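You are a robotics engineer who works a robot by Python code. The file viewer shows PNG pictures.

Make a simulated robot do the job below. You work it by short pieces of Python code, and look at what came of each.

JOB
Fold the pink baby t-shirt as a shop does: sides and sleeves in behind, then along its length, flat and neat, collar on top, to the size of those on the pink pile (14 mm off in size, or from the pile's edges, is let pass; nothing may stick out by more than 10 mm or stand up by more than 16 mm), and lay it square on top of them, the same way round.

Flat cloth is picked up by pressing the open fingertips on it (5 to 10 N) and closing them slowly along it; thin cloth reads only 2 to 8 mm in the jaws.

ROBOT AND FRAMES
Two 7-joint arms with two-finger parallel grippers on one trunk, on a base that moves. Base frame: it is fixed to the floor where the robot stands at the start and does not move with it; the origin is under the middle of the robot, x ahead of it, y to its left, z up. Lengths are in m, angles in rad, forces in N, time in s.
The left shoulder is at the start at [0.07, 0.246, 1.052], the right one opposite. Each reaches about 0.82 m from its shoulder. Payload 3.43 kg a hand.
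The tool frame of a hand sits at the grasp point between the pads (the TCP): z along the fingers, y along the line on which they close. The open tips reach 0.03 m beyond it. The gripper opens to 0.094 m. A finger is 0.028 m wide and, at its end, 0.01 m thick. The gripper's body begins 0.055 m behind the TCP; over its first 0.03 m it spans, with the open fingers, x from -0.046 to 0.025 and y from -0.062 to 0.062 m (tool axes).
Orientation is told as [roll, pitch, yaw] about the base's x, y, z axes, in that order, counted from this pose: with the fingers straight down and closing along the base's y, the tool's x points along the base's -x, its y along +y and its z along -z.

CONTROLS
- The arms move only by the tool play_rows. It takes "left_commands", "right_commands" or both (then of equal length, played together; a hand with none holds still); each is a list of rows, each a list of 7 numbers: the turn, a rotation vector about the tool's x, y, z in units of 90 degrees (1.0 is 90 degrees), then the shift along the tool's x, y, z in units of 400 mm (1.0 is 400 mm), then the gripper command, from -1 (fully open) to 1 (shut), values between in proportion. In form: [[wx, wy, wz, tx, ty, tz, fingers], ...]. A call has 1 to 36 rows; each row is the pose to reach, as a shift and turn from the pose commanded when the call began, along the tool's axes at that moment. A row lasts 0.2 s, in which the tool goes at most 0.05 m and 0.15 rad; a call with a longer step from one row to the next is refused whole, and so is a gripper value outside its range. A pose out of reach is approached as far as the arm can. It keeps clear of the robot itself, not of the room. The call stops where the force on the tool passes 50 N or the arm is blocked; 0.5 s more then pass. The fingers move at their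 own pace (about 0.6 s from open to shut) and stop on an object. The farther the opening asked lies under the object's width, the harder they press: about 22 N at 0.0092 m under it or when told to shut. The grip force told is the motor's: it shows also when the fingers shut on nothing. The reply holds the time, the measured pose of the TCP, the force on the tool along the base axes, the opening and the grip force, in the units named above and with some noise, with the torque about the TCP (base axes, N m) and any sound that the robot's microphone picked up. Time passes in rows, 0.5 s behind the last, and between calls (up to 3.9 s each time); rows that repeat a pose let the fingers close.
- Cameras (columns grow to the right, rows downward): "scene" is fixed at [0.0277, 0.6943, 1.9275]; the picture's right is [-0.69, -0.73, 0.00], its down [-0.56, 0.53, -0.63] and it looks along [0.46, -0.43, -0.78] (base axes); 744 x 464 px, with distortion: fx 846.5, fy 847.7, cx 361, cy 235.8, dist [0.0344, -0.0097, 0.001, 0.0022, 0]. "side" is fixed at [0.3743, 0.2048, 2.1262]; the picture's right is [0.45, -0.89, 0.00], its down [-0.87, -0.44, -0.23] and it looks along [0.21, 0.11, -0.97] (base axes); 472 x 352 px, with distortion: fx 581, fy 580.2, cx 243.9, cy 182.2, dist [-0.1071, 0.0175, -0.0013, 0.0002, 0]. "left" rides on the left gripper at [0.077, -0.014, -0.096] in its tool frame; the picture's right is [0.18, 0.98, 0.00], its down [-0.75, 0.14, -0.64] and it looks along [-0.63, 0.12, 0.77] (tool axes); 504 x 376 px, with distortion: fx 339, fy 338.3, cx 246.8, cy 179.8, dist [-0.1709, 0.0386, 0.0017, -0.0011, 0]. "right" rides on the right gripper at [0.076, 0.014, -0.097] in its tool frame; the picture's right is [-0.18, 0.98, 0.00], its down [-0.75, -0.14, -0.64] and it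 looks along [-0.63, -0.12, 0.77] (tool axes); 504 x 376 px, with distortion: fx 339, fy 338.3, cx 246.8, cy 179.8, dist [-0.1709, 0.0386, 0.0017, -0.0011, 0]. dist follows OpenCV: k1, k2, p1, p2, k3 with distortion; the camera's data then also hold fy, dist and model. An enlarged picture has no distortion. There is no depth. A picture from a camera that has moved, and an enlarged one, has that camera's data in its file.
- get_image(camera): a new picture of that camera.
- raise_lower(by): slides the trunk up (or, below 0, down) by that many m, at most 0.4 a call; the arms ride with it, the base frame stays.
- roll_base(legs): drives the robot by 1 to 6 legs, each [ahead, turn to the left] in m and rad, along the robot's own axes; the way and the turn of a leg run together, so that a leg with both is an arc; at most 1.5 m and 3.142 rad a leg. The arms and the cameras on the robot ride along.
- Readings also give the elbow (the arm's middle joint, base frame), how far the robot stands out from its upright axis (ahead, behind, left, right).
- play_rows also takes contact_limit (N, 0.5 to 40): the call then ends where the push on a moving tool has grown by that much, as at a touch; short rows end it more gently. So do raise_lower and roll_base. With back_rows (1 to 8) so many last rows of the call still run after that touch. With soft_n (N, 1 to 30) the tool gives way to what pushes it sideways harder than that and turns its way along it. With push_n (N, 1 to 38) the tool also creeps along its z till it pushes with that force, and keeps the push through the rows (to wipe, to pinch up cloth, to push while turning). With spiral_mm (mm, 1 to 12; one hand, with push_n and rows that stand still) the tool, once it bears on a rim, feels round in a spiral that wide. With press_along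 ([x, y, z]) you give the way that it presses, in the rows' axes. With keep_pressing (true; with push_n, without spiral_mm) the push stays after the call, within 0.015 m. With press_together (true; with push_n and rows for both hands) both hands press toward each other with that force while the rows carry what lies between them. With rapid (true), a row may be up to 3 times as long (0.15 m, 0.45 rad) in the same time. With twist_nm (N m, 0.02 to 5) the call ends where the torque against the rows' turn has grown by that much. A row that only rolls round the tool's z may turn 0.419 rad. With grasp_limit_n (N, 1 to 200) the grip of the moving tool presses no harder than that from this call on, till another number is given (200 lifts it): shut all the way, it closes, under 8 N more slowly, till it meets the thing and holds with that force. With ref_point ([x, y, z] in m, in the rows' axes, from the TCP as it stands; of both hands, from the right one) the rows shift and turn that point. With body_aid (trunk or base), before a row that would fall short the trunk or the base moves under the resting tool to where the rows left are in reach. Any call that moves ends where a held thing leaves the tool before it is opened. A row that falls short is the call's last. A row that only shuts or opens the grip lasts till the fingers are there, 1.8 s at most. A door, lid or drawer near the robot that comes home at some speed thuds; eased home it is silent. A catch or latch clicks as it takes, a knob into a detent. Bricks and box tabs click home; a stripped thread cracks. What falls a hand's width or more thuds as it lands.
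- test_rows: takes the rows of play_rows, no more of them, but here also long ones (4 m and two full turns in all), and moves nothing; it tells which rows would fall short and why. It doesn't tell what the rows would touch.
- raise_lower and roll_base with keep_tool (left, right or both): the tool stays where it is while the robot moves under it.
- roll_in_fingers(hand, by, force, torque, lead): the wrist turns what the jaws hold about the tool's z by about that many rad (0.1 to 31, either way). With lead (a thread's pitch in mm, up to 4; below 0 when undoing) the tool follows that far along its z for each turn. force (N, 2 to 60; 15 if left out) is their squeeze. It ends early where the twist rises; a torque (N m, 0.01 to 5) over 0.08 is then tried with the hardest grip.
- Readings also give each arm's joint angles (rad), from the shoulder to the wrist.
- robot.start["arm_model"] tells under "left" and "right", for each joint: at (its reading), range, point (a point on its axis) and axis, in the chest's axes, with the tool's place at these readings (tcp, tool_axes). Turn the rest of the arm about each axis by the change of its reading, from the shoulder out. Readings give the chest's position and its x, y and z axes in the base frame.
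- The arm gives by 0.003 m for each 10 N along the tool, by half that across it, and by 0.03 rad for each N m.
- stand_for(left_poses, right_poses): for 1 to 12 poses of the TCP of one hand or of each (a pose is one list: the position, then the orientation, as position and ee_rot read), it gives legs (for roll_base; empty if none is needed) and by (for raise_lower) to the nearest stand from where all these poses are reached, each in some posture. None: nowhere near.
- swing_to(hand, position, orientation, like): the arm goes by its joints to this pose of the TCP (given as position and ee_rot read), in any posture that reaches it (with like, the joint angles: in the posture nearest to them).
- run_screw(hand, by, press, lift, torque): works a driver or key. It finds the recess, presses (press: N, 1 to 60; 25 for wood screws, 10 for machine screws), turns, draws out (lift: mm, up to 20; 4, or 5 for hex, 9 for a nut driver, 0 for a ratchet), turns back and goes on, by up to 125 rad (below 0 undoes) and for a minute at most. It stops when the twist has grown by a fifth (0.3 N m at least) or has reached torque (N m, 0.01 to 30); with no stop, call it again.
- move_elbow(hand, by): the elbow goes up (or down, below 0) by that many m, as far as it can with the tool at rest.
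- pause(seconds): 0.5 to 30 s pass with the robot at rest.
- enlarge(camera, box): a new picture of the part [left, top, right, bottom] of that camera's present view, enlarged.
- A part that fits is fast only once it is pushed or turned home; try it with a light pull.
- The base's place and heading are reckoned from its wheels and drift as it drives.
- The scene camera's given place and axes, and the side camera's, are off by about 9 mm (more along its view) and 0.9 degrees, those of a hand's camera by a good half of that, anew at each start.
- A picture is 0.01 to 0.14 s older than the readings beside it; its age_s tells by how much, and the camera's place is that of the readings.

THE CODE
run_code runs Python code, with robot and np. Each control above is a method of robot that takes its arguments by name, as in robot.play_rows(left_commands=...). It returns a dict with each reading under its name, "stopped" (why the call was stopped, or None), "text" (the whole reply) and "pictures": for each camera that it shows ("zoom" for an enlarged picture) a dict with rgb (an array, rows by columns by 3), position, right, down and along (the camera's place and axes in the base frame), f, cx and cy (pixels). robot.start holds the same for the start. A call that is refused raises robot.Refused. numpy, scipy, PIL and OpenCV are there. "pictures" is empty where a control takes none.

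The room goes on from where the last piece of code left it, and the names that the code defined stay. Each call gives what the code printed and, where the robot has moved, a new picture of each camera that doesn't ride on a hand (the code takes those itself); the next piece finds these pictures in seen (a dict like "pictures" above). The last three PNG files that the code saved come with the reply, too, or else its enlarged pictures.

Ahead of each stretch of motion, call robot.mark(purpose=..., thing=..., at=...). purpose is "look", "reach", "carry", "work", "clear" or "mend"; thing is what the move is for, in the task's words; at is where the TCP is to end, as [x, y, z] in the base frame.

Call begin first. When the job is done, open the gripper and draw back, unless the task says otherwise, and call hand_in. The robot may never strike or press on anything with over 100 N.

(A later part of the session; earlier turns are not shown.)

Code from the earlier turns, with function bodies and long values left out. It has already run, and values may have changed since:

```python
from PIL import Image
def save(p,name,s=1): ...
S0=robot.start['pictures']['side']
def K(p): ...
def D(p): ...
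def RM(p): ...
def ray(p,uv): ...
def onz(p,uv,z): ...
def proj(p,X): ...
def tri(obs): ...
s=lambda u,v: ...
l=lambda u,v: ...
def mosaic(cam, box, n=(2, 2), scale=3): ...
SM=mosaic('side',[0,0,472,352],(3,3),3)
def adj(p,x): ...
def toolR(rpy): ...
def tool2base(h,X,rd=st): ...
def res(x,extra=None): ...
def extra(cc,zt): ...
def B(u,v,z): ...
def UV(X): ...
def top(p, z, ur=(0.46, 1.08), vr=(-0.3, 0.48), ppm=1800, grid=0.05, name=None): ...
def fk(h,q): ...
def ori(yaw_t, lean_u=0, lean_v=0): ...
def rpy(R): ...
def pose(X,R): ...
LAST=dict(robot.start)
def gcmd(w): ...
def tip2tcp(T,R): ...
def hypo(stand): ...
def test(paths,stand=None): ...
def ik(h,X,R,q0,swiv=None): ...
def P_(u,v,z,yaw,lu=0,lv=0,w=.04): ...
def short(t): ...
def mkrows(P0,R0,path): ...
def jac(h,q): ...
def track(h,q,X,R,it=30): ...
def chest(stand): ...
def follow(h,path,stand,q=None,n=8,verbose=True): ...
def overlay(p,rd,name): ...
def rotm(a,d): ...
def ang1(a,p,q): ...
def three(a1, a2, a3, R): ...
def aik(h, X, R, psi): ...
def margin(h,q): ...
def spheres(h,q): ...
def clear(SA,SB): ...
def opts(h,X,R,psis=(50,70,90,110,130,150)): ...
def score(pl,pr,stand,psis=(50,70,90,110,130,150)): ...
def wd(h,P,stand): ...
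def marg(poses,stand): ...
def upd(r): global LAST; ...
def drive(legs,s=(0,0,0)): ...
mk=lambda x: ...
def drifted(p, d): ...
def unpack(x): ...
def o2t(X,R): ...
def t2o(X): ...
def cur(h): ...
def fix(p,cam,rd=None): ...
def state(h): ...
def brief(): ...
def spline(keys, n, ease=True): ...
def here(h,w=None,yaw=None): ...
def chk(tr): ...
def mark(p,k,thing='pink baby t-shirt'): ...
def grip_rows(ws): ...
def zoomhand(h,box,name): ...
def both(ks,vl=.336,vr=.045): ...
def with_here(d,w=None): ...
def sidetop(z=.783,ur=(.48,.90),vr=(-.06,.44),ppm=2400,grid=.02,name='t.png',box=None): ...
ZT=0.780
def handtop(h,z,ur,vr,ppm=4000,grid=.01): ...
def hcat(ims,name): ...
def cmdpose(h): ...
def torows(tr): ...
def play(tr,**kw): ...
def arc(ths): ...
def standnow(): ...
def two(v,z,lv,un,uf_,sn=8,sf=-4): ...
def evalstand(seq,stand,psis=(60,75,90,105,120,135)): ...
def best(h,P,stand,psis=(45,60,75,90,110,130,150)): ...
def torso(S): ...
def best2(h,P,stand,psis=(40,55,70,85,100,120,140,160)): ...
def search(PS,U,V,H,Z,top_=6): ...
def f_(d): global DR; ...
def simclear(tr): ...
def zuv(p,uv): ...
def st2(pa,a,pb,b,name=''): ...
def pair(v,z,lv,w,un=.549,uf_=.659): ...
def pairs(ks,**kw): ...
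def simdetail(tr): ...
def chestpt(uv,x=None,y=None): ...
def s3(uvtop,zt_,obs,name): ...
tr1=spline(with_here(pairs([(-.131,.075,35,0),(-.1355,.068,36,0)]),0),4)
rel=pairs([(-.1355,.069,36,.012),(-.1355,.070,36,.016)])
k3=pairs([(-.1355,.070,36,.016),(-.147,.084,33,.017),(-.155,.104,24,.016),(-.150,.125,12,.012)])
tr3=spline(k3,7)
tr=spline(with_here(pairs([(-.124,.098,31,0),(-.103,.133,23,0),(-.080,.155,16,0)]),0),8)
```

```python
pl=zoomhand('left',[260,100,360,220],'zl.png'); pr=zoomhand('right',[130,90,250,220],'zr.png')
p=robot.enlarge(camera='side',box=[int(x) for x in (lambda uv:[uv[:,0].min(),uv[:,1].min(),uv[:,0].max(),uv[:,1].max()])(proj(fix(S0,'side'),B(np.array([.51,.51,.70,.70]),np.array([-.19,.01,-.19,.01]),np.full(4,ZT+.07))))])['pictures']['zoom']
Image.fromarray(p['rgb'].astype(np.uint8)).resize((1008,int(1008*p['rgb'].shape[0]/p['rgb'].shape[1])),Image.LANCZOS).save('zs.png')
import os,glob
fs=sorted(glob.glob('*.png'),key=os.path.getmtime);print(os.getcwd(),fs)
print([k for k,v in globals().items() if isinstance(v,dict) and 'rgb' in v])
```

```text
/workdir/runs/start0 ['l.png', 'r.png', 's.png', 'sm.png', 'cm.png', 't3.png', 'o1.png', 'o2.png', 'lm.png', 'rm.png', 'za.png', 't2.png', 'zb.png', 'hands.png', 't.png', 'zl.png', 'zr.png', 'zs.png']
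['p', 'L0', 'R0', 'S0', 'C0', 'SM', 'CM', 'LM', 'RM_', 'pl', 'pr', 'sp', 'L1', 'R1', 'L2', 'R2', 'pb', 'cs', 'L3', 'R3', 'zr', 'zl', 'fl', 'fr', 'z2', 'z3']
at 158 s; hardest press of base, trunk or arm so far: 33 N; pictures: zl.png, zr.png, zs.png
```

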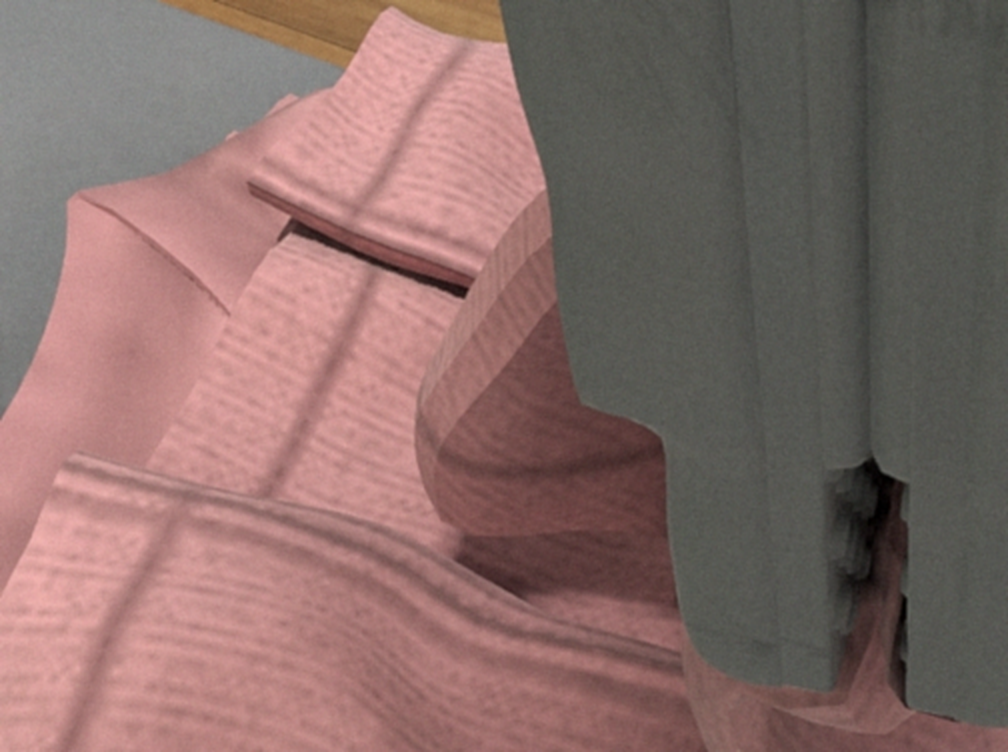

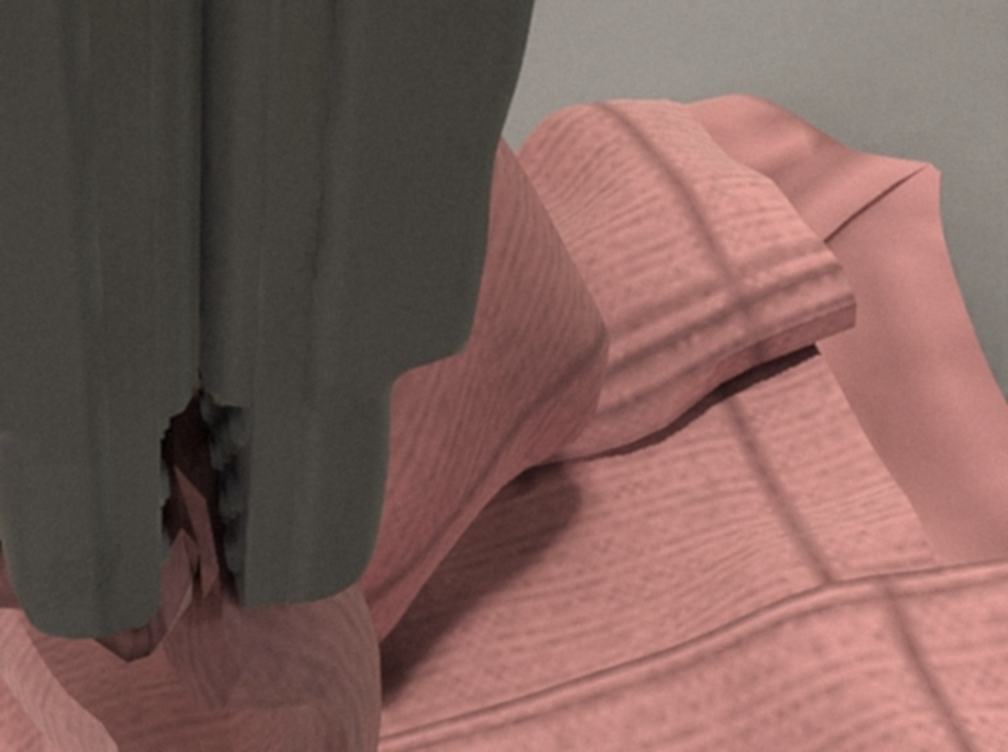

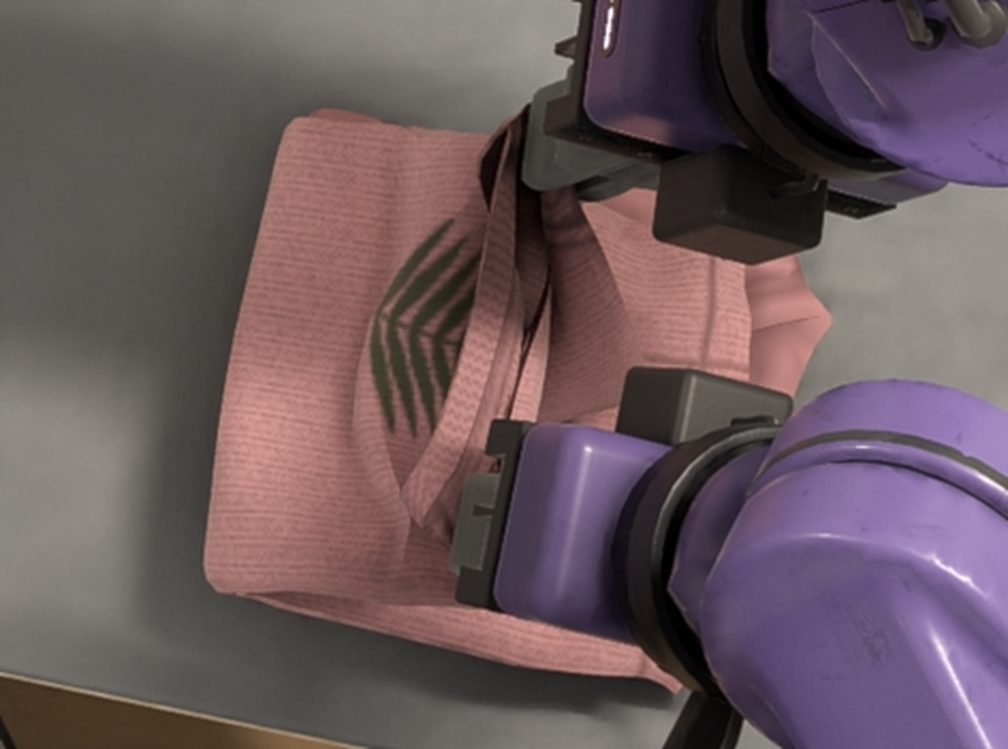

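```python
plf=fix(pl,'left');prf=fix(pr,'right');psf=fix(p,'side')
def zs_(p,a):
    s=1008/p['rgb'].shape[1];return np.array([(a[0]+.5)/s-.5,(a[1]+.5)/s-.5])
st2(plf,(430,440),prf,(605,335),'stitch at top edge')
st2(plf,(460,535),prf,(590,435),'cuff corner')
st2(plf,(180,510),prf,(745,300),'far flap stitch')
st2(plf,(355,222),prf,(885,580),'near flap stitch')
st2(plf,(65,460),prf,(850,295),'far flap corner')
a=top(SM,ZT+.004,(.46,1.08),(-.30,.48),1300,.05)
Image.fromarray(a).save('o1.png')
ims=[Image.open(f).convert('RGB') for f in ['t3.png','t2.png','za.png','zb.png']]
ims=[i.resize((int(i.width*450/i.height),450)) for i in ims]
W=max(ims[0].width+ims[1].width,ims[2].width+ims[3].width);c=Image.new('RGB',(W,900));c.paste(ims[0],(0,0));c.paste(ims[1],(ims[0].width,0));c.paste(ims[2],(0,450));c.paste(ims[3],(ims[2].width,450));c.save('o2.png')
ims=[Image.fromarray(globals()[k]['rgb'].astype(np.uint8)).resize((400,300)) for k in ['L1','R1','L2','R2','pb','cs','L3','R3','zr','zl','z2','z3']]
c=Image.new('RGB',(1600,900))
for i,m in enumerate(ims): c.paste(m,(400*(i%4),300*(i//4)))
c.save('o3.png')
```

```text
stitch at top edge [ 0.6086 -0.1248  0.071 ] [[11.8, 5.2], [10.5, -4.4]]
cuff corner [ 0.6074 -0.1194  0.0521] [[12.8, 5.3], [11.5, -4.4]]
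far flap stitch [ 0.6184 -0.1481  0.0549] [[6.2, 2.8], [5.1, -2.5]]
near flap stitch [ 0.5707 -0.1461  0.0568] [[6.1, 3.1], [6.9, -3.0]]
far flap corner [ 0.6155 -0.1626  0.0521] [[3.3, 1.5], [2.8, -1.5]]
at 158 s; hardest press of base, trunk or arm so far: 33 N; pictures: o1.png, o2.png, o3.png
```

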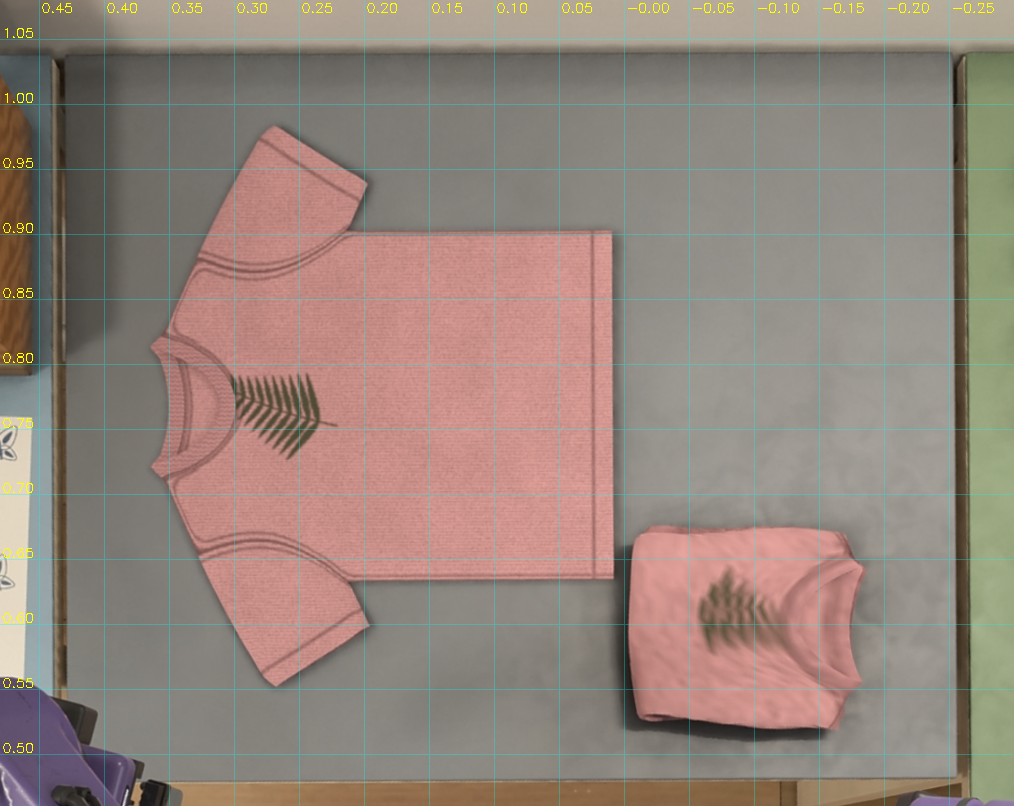

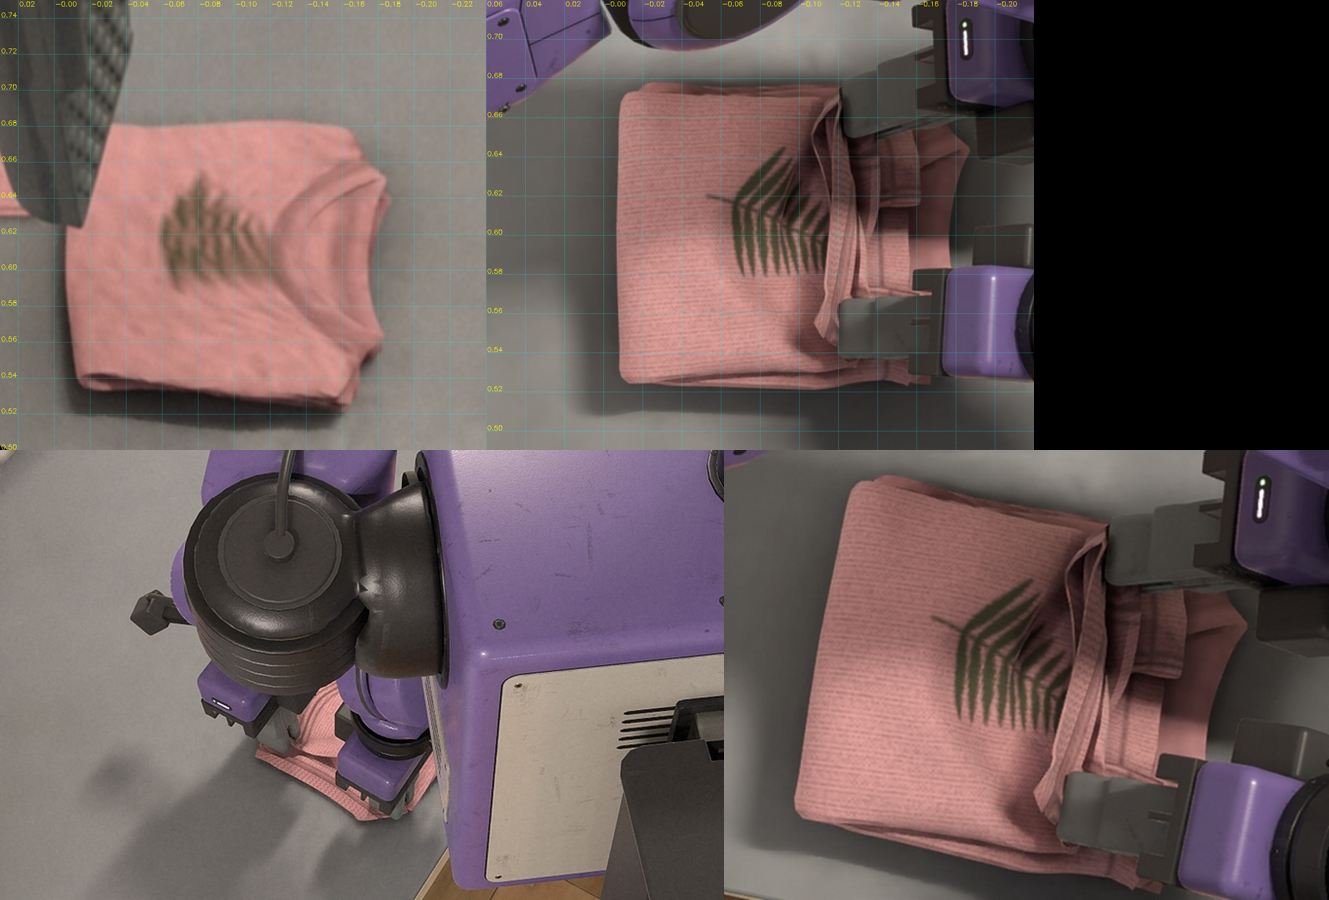

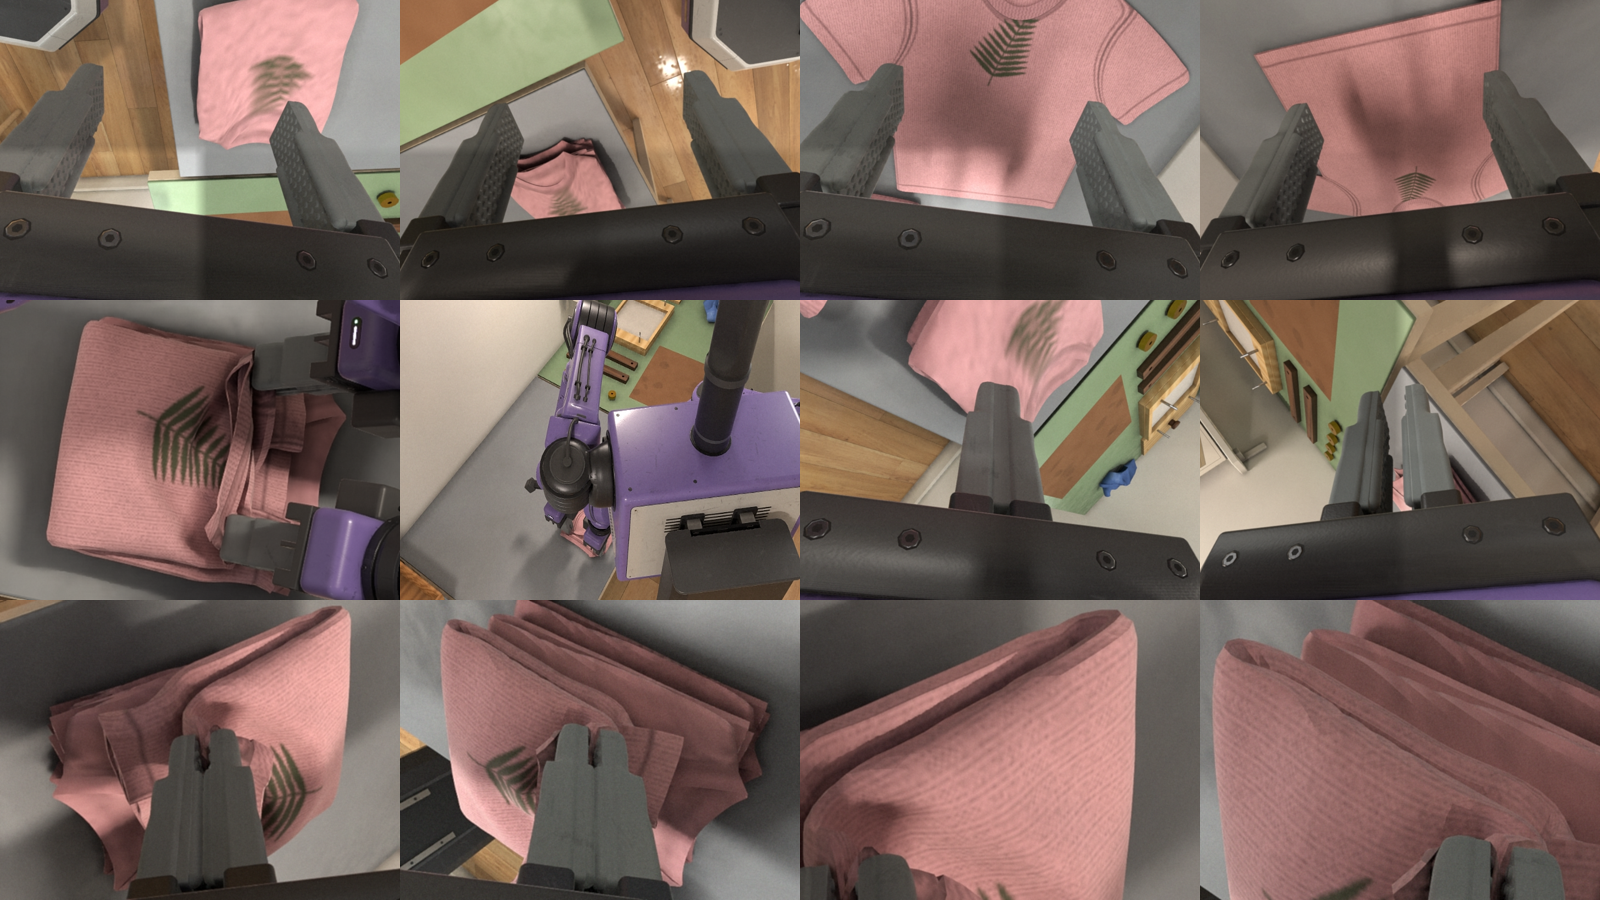

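```python
def rayd(p,px):
    q=zuv(p,px);d=np.array(p['along'])+np.array(p['right'])*(q[0]-p['cx'])/p['f']+np.array(p['down'])*(q[1]-p['cy'])/p['f'];return np.array(p['position']),d/np.linalg.norm(d)
def lineX(pa,a1,a2,pb,bs):
    o,d1=rayd(pa,a1);_,d2=rayd(pa,a2);n=np.cross(d1,d2)
    for b in bs:
        o2,d=rayd(pb,b);X=o2+d*((o-o2)@n)/(d@n);print(b,(UV(X)-[0,0,ZT]).round(4))
print('cuff');lineX(plf,(460,535),(665,530),prf,[(590,435),(525,470),(450,550),(380,640)])
print('stitch');lineX(plf,(470,475),(660,450),prf,[(605,335),(530,420),(450,510),(372,598)])
def onz(p,px,z):
    o,d=rayd(p,px);return (UV(o+d*(ZT+z-o[2])/d[2])-[0,0,ZT]).round(4)
for z in(.05,.06,.07):
    print(z,'L',onz(plf,(460,535),z),onz(plf,(665,530),z),'R',onz(prf,(590,435),z),onz(prf,(525,470),z),onz(prf,(380,640),z))
print(UV(np.array(plf['position']))-[0,0,ZT],UV(np.array(prf['position']))-[0,0,ZT],UV(np.array(psf['position']))-[0,0,ZT])
```

```text
cuff
(590, 435) [ 0.6091 -0.123   0.0497]
(525, 470) [ 0.6058 -0.1127  0.0516]
(450, 550) [ 0.5986 -0.0993  0.0499]
(380, 640) [ 0.5907 -0.0863  0.0468]
stitch
(605, 335) [ 0.6142 -0.1288  0.0637]
(530, 420) [ 0.6053 -0.1151  0.0633]
(450, 510) [ 0.5962 -0.101   0.0629]
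(372, 598) [ 0.5877 -0.0878  0.0625]
0.05 L [ 0.6063 -0.1162  0.05  ] [ 0.5957 -0.0926  0.05  ] R [ 0.6089 -0.1229  0.05  ] [ 0.6069 -0.1128  0.05  ] [ 0.5888 -0.0865  0.05  ]
0.06 L [ 0.6126 -0.1154  0.06  ] [ 0.6024 -0.0929  0.06  ] R [ 0.6022 -0.1219  0.06  ] [ 0.6003 -0.1122  0.06  ] [ 0.583  -0.0871  0.06  ]
0.07 L [ 0.6188 -0.1146  0.07  ] [ 0.6092 -0.0932  0.07  ] R [ 0.5955 -0.1209  0.07  ] [ 0.5937 -0.1116  0.07  ] [ 0.5772 -0.0876  0.07  ]
[ 0.74469603 -0.09840308  0.27096238] [ 0.45774174 -0.0994126   0.27590519] [0.41573178 0.10314734 1.35211867]
at 158 s; hardest press of base, trunk or arm so far: 33 N; pictures: none, as the robot has not moved
```

```python
def simq(tr):
    f=chest(standnow());q={h:np.array(LAST[h+'_joint angles']) for h in('left','right')};o=[]
    for i in range(len(next(iter(tr.values())))):
        for h in tr: q[h],e=track(h,q[h],*f(*P_(*tr[h][i])[:2]))
        o.append((q['left'].round(2).tolist(),q['right'].round(2).tolist()))
    return o
kl=[[.659,-.045,.170,-180,-4,12,0],[.657,0.,.174,-180,-4,8,0],[.654,.040,.163,-180,-5,6,0],[.652,.070,.140,-180,-6,6,0]]
kr=[[.549,-.035,.171,0,4,13,0],[.550,.018,.171,0,4,10,0],[.551,.062,.148,0,5,10,0],[.552,.090,.112,0,6,12,0]]
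tr=spline(with_here({'left':kl,'right':kr},0),12)
print(chk(tr));print(simclear(tr))
for a in simq(tr)[::3]+simq(tr)[-1:]: print(a)
print([round(float(np.linalg.norm(a[:3]-b[:3])),3) for a,b in zip(tr['left'],tr['right'])])
```

```text
OK | left_ step 0.019 m 0.029 rad | right step 0.022 m 0.026 rad
[30, 29, 29, 28, 28, 26, 26, 26, 27, 28, 29, 29]
([2.23, 0.1, 0.44, 1.8, -0.31, -1.03, -1.23], [1.34, 0.38, 1.49, 1.89, -1.21, -1.5, 1.05])
([2.36, 0.18, 0.39, 2.01, -0.41, -0.87, -1.25], [1.4, 0.26, 1.46, 1.94, -1.24, -1.52, 1.23])
([2.49, 0.25, 0.28, 2.26, -0.57, -0.65, -1.27], [1.41, 0.08, 1.41, 1.93, -1.3, -1.52, 1.42])
([2.5, 0.27, 0.17, 2.37, -0.7, -0.49, -1.31], [1.33, -0.03, 1.34, 1.88, -1.44, -1.46, 1.49])
([2.47, 0.26, 0.13, 2.39, -0.76, -0.42, -1.32], [1.28, -0.05, 1.31, 1.85, -1.51, -1.41, 1.47])
[0.111, 0.111, 0.111, 0.11, 0.11, 0.109, 0.108, 0.107, 0.106, 0.106, 0.106, 0.106]
at 158 s; hardest press of base, trunk or arm so far: 33 N; pictures: scene, side
```

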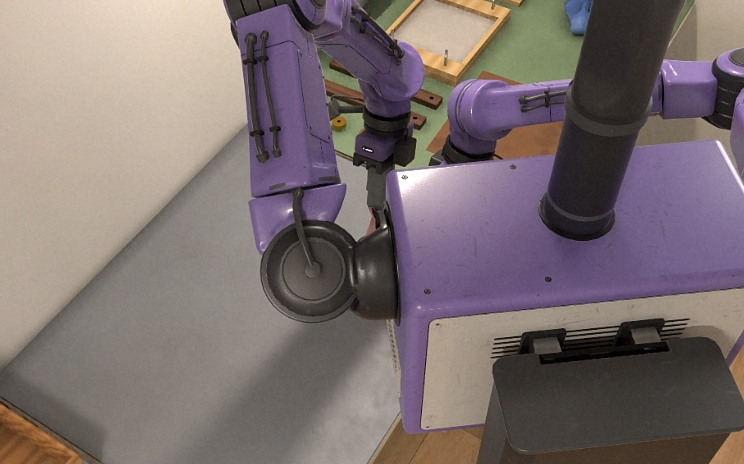

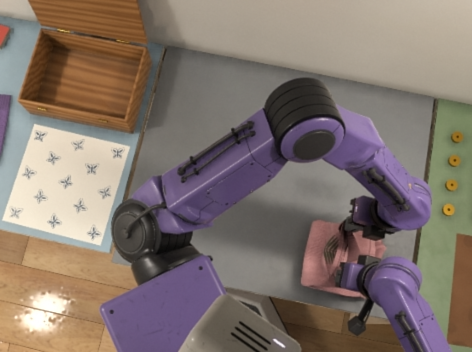

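```python
mark('mend',tr['right'][-1],'far sleeve of the pink baby t-shirt'); play(tr); print('leant' in LAST['text'])
sp=sidetop(z=ZT+.06,ur=(.48,.73),vr=(-.20,.16),ppm=2800,grid=.02,name='t.png')
pl=zoomhand('left',[120,0,500,280],'zl.png'); pr=zoomhand('right',[0,0,380,280],'zr.png')
```

```text
t 160.7 stopped None base [0.2453, 0.2337, -0.635] chest z 1.253
left tip [0.6521 0.0703 0.1399] yaw,lu,lv [179.6  -6.1   6. ] w 0.0034 gf 22.2 F [-0.1, -0.3, 0.8] q [ 2.47  0.26  0.13  2.39 -0.76 -0.42 -1.32]
right tip [0.5525 0.0904 0.1118] yaw,lu,lv [ 0.4  6.  11.9] w 0.0046 gf 21.6 F [0.0, 0.3, -0.5] q [ 1.29 -0.05  1.31  1.85 -1.5  -1.41  1.47]
False
at 161 s; hardest press of base, trunk or arm so far: 33 N; pictures: scene, side, t.png, zl.png, zr.png
```

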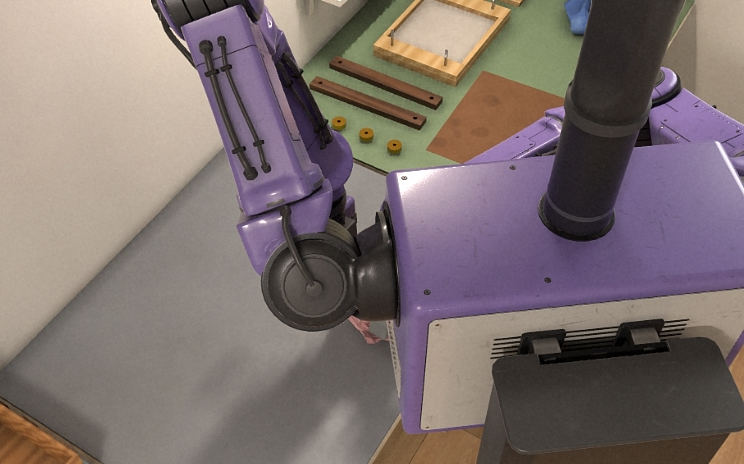

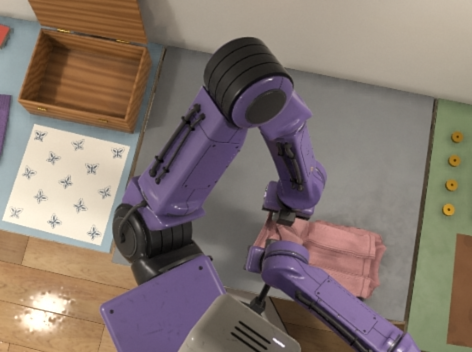

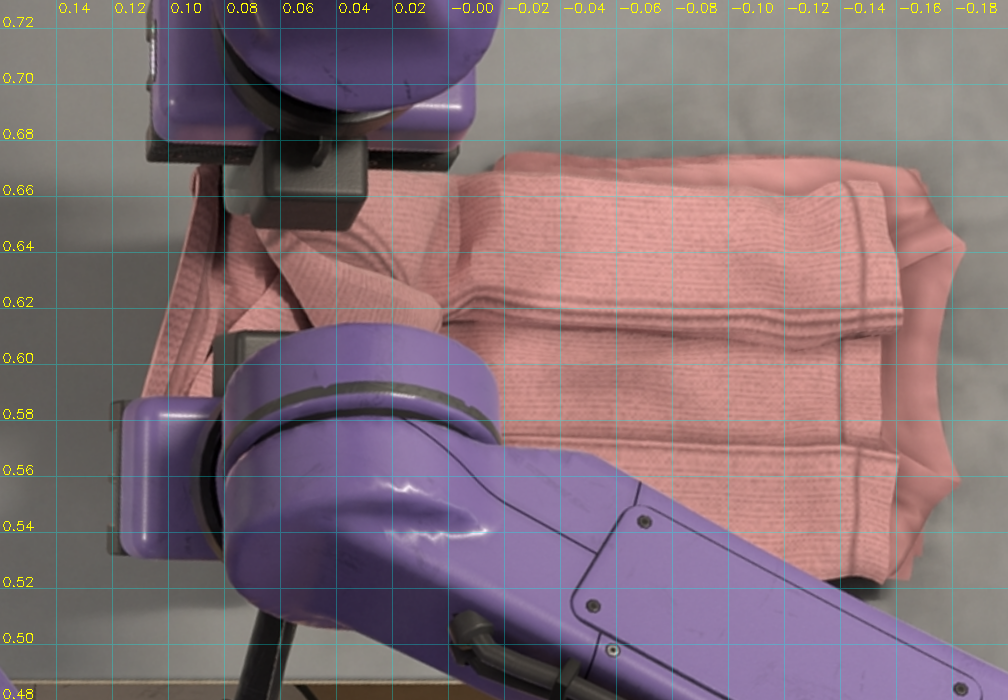

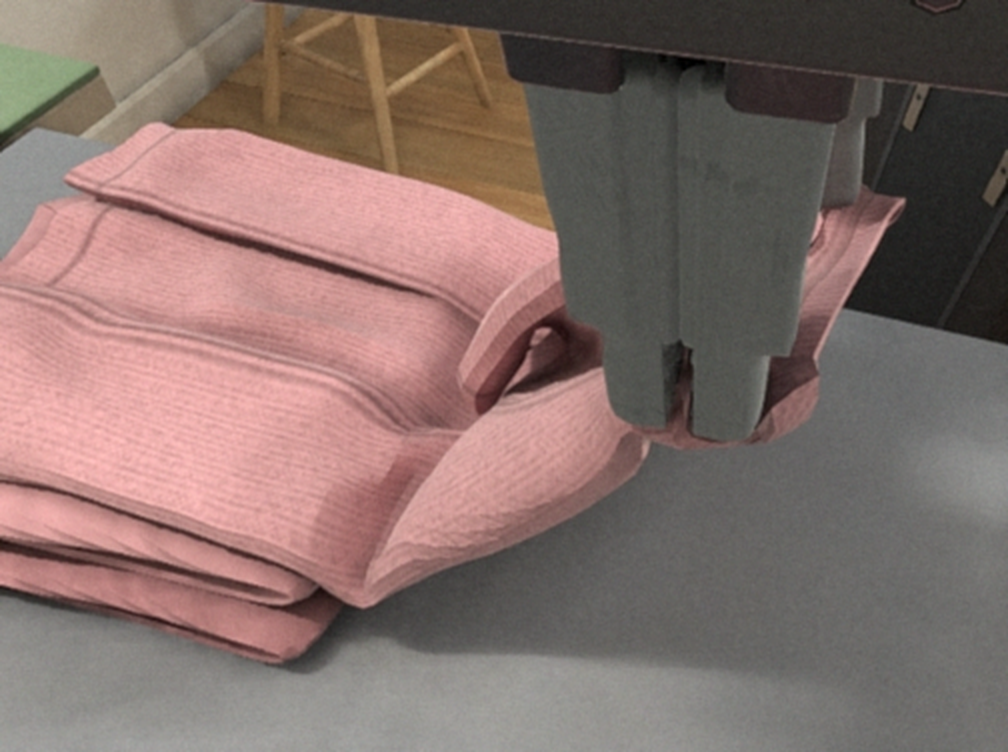

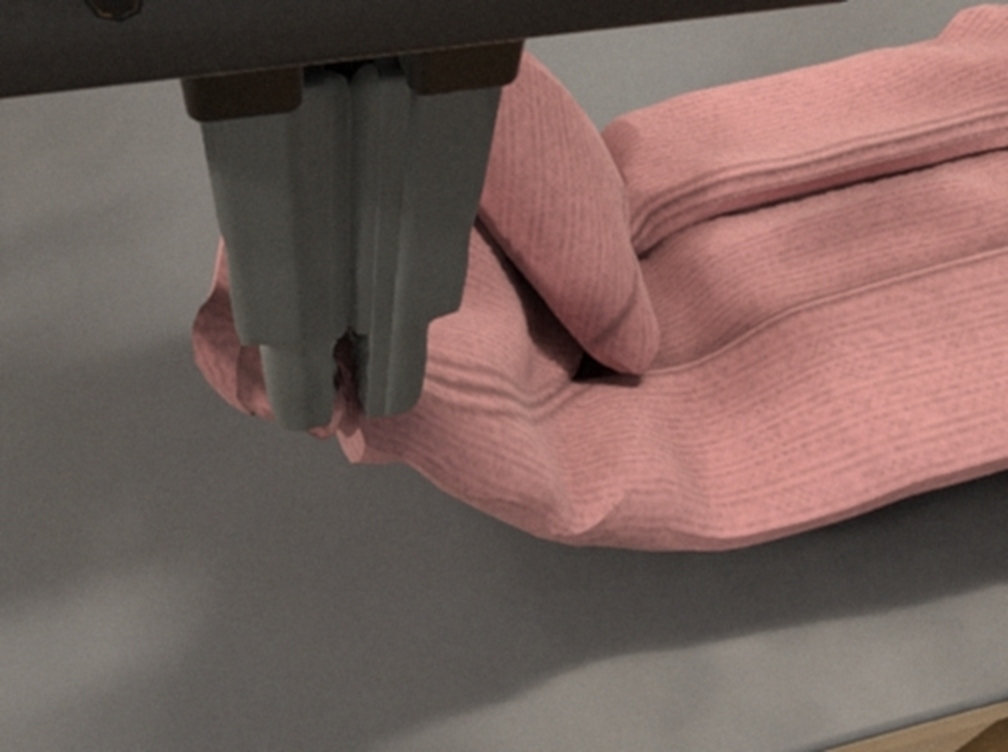

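```python
pl=zoomhand('left',[270,100,380,210],'zl.png'); pr=zoomhand('right',[100,110,250,270],'zr.png')
plf=fix(pl,'left');prf=fix(pr,'right')
print(UV(np.array(plf['position']))-[0,0,ZT],UV(np.array(prf['position']))-[0,0,ZT])
```

```text
[0.74106814 0.07229689 0.25495328] [0.45767171 0.0801424  0.23086884]
at 161 s; hardest press of base, trunk or arm so far: 33 N; pictures: zl.png, zr.png
```

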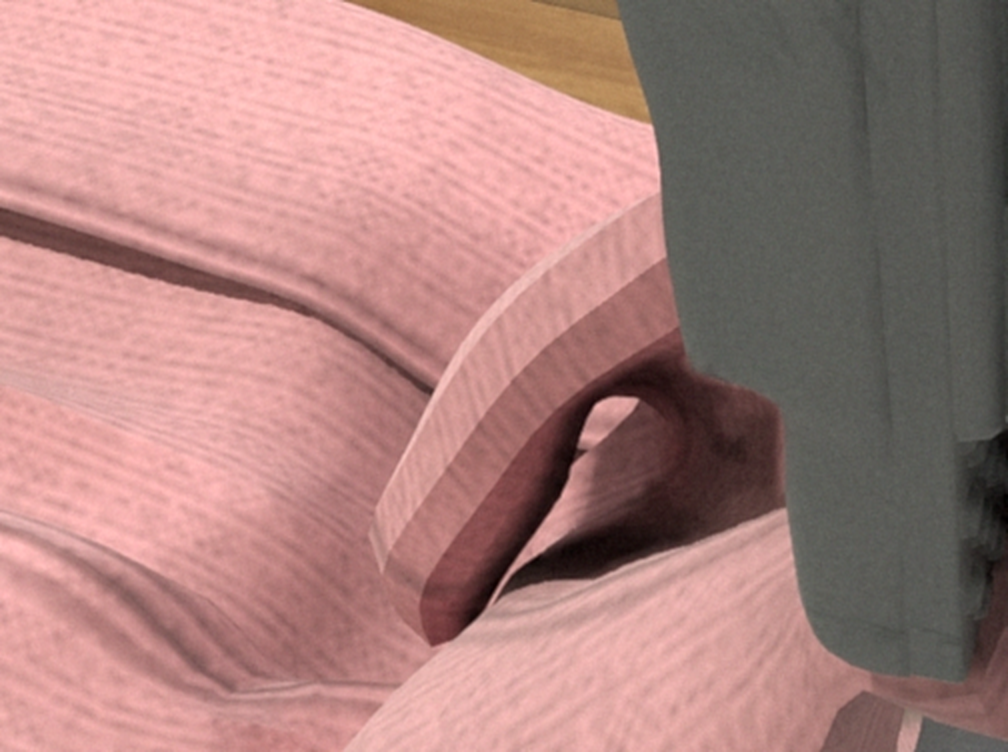

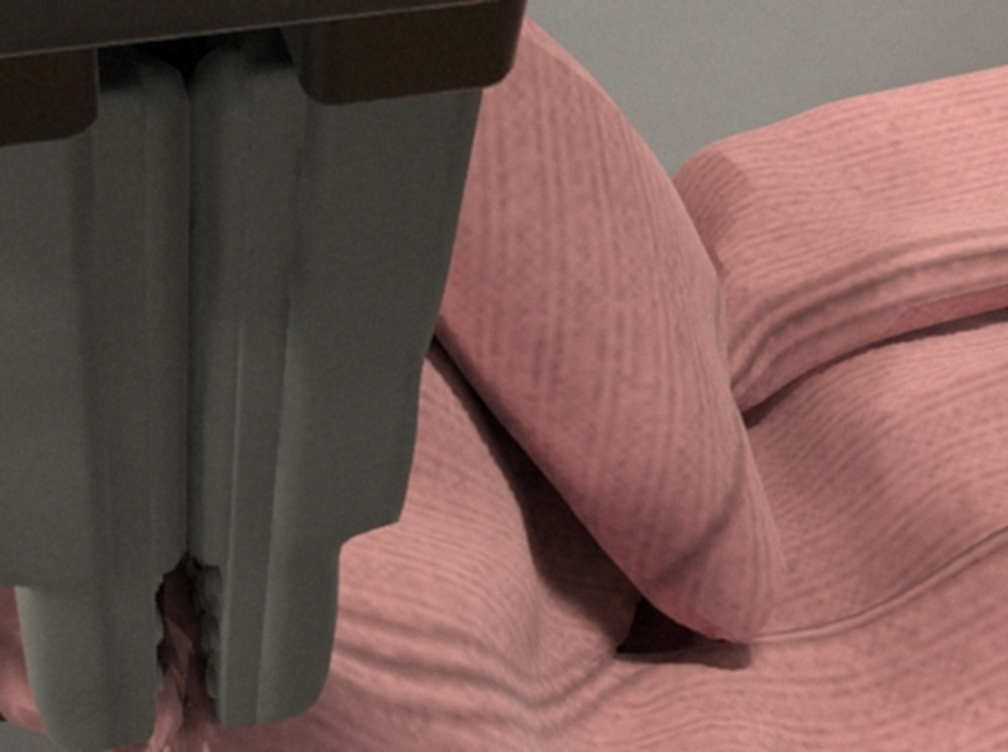

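```python
kl=[[.646,.098,.112,-180,-8,4,0],[.650,.118,.068,-180,-8,0,0],[.658,.121,.024,-180,-8,-4,0]]
kr=[[.551,.113,.070,0,6,16,0],[.550,.120,.036,0,5,19,0],[.550,.119,.019,0,4,20,0]]
tr=spline(with_here({'left':kl,'right':kr},0),9)
print(chk(tr));print(simclear(tr))
for a in simq(tr)[::2]: print(a)
print([round(float(np.linalg.norm(a[:3]-b[:3])),3) for a,b in zip(tr['left'],tr['right'])])
for lv in(0,5,10,15,20):
  for v in (.08,.10):
    t2=spline(with_here({'right':[[.55,v,.01,0,4,lv,0]]},0),8);print(lv,v,simq(t2)[-1][1])
print(LAST['text'])
```

```text
OK | left_ step 0.022 m 0.031 rad | right step 0.016 m 0.025 rad
[28, 28, 28, 31, 32, 31, 33, 33, 34]
([2.46, 0.26, 0.11, 2.4, -0.78, -0.39, -1.33], [1.26, -0.06, 1.3, 1.83, -1.53, -1.39, 1.46])
([2.41, 0.24, 0.05, 2.43, -0.87, -0.24, -1.35], [1.18, -0.07, 1.27, 1.78, -1.6, -1.32, 1.41])
([2.27, 0.1, -0.06, 2.42, -1.01, 0.09, -1.39], [1.1, -0.06, 1.24, 1.71, -1.64, -1.24, 1.33])
([2.1, -0.01, -0.13, 2.36, -1.02, 0.36, -1.5], [1.06, -0.06, 1.23, 1.65, -1.65, -1.2, 1.26])
([1.99, -0.02, -0.17, 2.3, -1.01, 0.47, -1.58], [1.04, -0.06, 1.22, 1.63, -1.64, -1.19, 1.23])
[0.105, 0.105, 0.105, 0.105, 0.105, 0.105, 0.105, 0.107, 0.108]
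0 0.08 [1.16, -0.21, 1.1, 1.6, -1.66, -1.42, 1.51]
0 0.1 [1.15, -0.27, 1.09, 1.57, -1.66, -1.43, 1.55]
5 0.08 [1.14, -0.15, 1.14, 1.62, -1.67, -1.36, 1.43]
5 0.1 [1.13, -0.2, 1.13, 1.6, -1.67, -1.36, 1.46]
10 0.08 [1.11, -0.08, 1.17, 1.63, -1.67, -1.29, 1.33]
10 0.1 [1.1, -0.13, 1.16, 1.61, -1.67, -1.3, 1.37]
15 0.08 [1.08, -0.02, 1.21, 1.63, -1.65, -1.23, 1.23]
15 0.1 [1.07, -0.07, 1.19, 1.62, -1.66, -1.23, 1.27]
20 0.08 [1.05, 0.03, 1.24, 1.63, -1.62, -1.17, 1.12]
20 0.1 [1.03, -0.02, 1.23, 1.62, -1.64, -1.17, 1.17]
clock: 160.7
left_position: [0.6226, 0.2349, 0.9496]
left_ee_rot: [-0.105, -0.106, -2.874]
left_contact_force: [-0.1, -0.3, 0.8]
left_ft_torque: [0.04, -0.02, 0.02]
left_grip_width: 0.0034
left_grip_force: 22.2
left_joint angles: [2.471, 0.262, 0.133, 2.391, -0.756, -0.421, -1.325]
left_elbow: [0.648, 0.332, 1.455]
right_position: [0.5159, 0.2238, 0.921]
right_ee_rot: [0.208, -0.103, 0.248]
right_contact_force: [0.0, 0.3, -0.5]
right_ft_torque: [0.01, -0.02, 0.0]
right_grip_width: 0.0046
right_grip_force: 21.6
right_joint angles: [1.286, -0.052, 1.311, 1.85, -1.503, -1.412, 1.471]
right_elbow: [0.401, -0.132, 1.1651]
left joints allow a turn about the tool's z of: [2.269, -2.618]
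right joints allow a turn about the tool's z of: [1.571, -4.363]
trunk travel left (down, up): [-0.833, 0.007]
robot x, y, heading: [0.2453, 0.2337, -0.635]
stands out: [0.42, 0.27, 0.38, 0.31]
chest position: [0.2447, 0.2355, 1.253]
chest axes: [[0.8045, -0.594, -0.0001], [0.594, 0.8045, -0.0002], [0.0002, 0.0001, 1.0]]
hardest press of base, trunk or arm so far: 33 N
at 161 s; hardest press of base, trunk or arm so far: 33 N; pictures: scene, side
```

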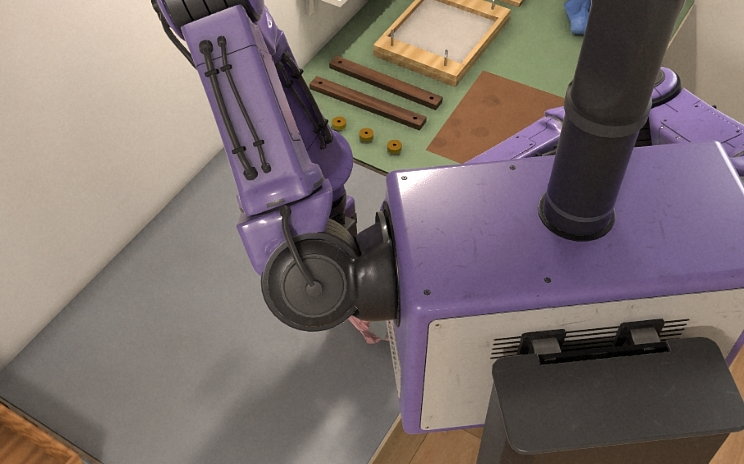

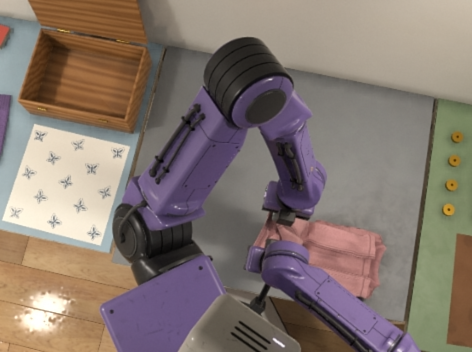

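```python
mark('mend',tr['right'][-1],'far sleeve of the pink baby t-shirt'); play(tr); print('leant' in LAST['text'])
sp=sidetop(z=ZT+.03,ur=(.48,.73),vr=(-.20,.20),ppm=2600,grid=.02,name='t.png')
pl=zoomhand('left',[120,0,500,280],'zl.png'); pr=zoomhand('right',[0,0,380,280],'zr.png')
```

```text
t 163.2 stopped None base [0.2453, 0.2337, -0.635] chest z 1.2528
left tip [0.6588 0.1204 0.0237] yaw,lu,lv [-179.7   -7.8   -4.3] w 0.0034 gf 21.7 F [-0.3, 0.1, 0.5] q [ 1.99 -0.02 -0.16  2.31 -0.99  0.47 -1.6 ]
right tip [0.5494 0.1189 0.0186] yaw,lu,lv [-0.3  4.1 19.9] w 0.0046 gf 21.9 F [-0.3, 0.5, 0.0] q [ 1.04 -0.06  1.23  1.63 -1.65 -1.19  1.23]
False
at 163 s; hardest press of base, trunk or arm so far: 33 N; pictures: scene, side, t.png, zl.png, zr.png
```

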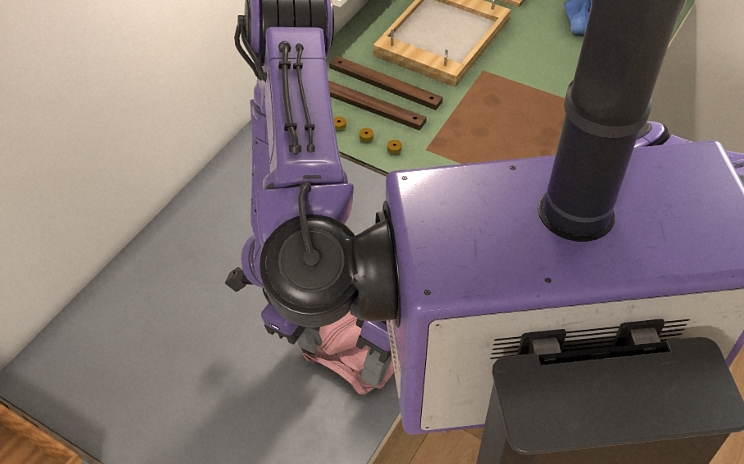

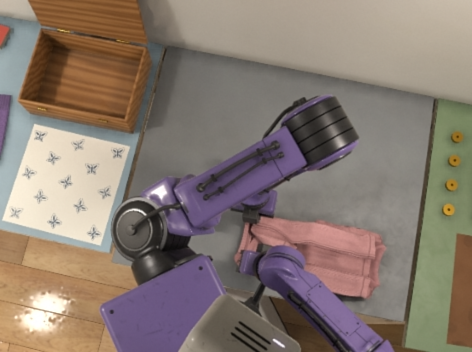

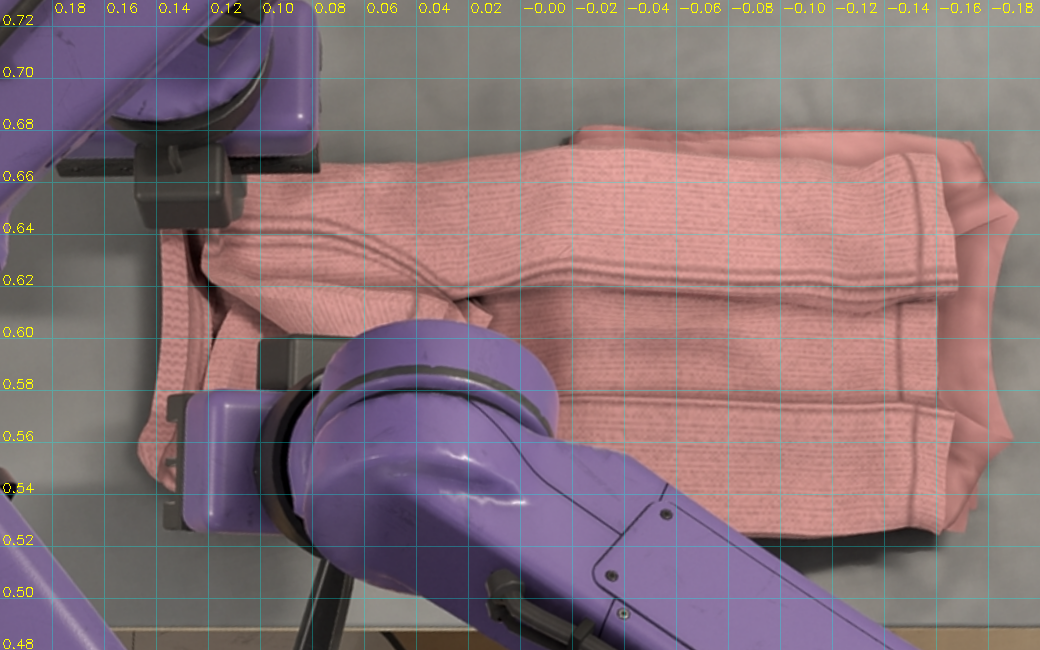

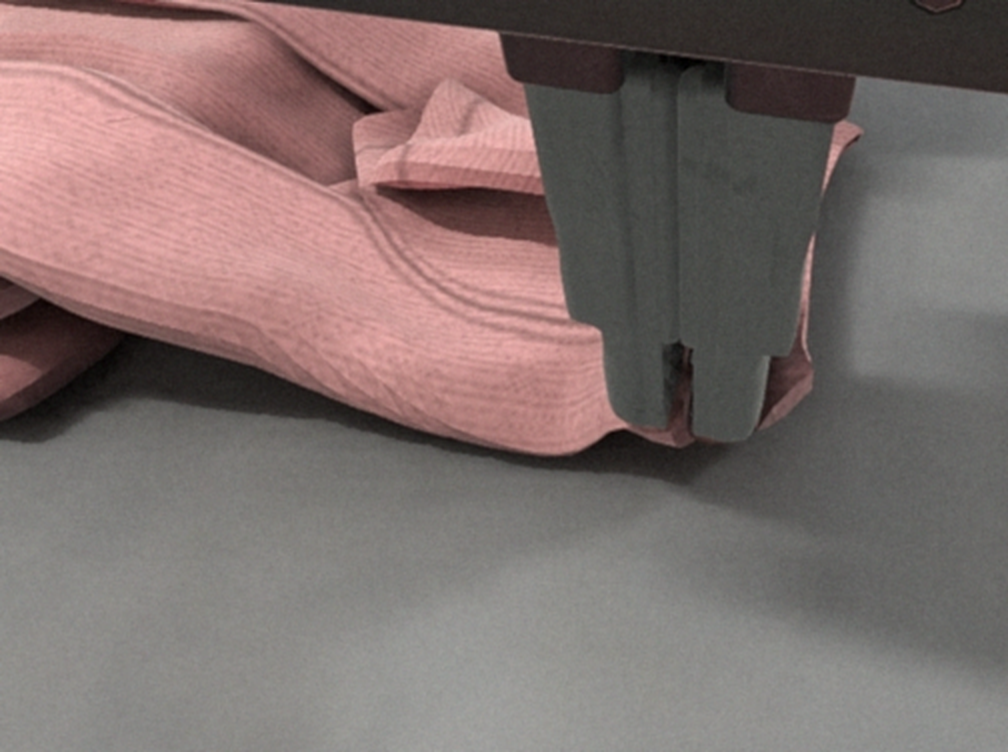

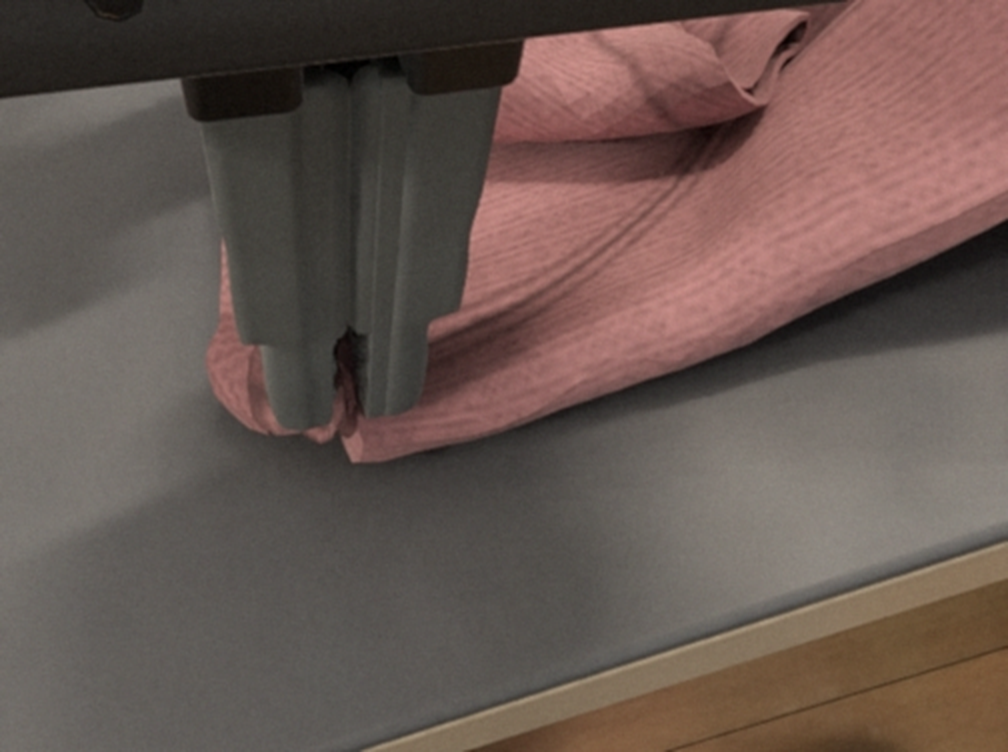

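```python
k0=here('right',0,0)
rel=[[*k0[:6],.012],[*k0[:2],k0[2]+.001,*k0[3:6],.015]]
kr=[rel[-1],[.549,.111,.040,0,5,20,.015],[.553,.088,.066,0,10,20,.013],[.572,.052,.076,0,17,20,.012]]
l0=here('left',0,-180)
kl=[l0,[.659,.121,.023,-180,-10,-7,0],[.660,.121,.022,-180,-13,-11,0],[.660,.121,.021,-180,-15,-15,0]]
t=spline({'left':kl,'right':kr},7)
tr={'left':np.vstack([l0,l0,t['left']]),'right':np.vstack([rel,t['right']])}
print(chk(tr));print(simclear(tr));print(simq(tr)[-1])
# clearance at the start of the sweep
for lu,lv in[(10,20),(17,20),(22,15),(22,25),(28,10)]:
    t2={'left':np.vstack([tr['left']]+[tr['left'][-1]]*5),'right':np.vstack([tr['right'],spline({'right':[tr['right'][-1],[.634,.04,.032,0,lu,lv,.01]]},5)['right']])}
    print(lu,lv,simclear(t2)[-1],simq(t2)[-1][1])
```

```text
OK | left_ step 0.002 m 0.045 rad | right step 0.018 m 0.054 rad
[36, 36, 38, 43, 53, 65, 72, 77, 80]
([1.97, 0.28, -0.23, 2.25, -1.33, 0.58, -1.66], [1.14, 0.18, 1.31, 1.88, -1.82, -1.11, 1.27])
10 20 25 [1.09, -0.04, 1.34, 1.42, -1.53, -1.13, 0.93]
17 20 32 [1.07, 0.03, 1.32, 1.53, -1.74, -1.02, 1.02]
22 15 30 [1.07, 0.04, 1.29, 1.6, -1.96, -1.03, 1.19]
22 25 43 [1.02, 0.11, 1.34, 1.57, -1.82, -0.87, 0.98]
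28 10 31 [1.04, 0.04, 1.26, 1.66, -2.2, -1.07, 1.36]
at 163 s; hardest press of base, trunk or arm so far: 33 N; pictures: scene, side
```

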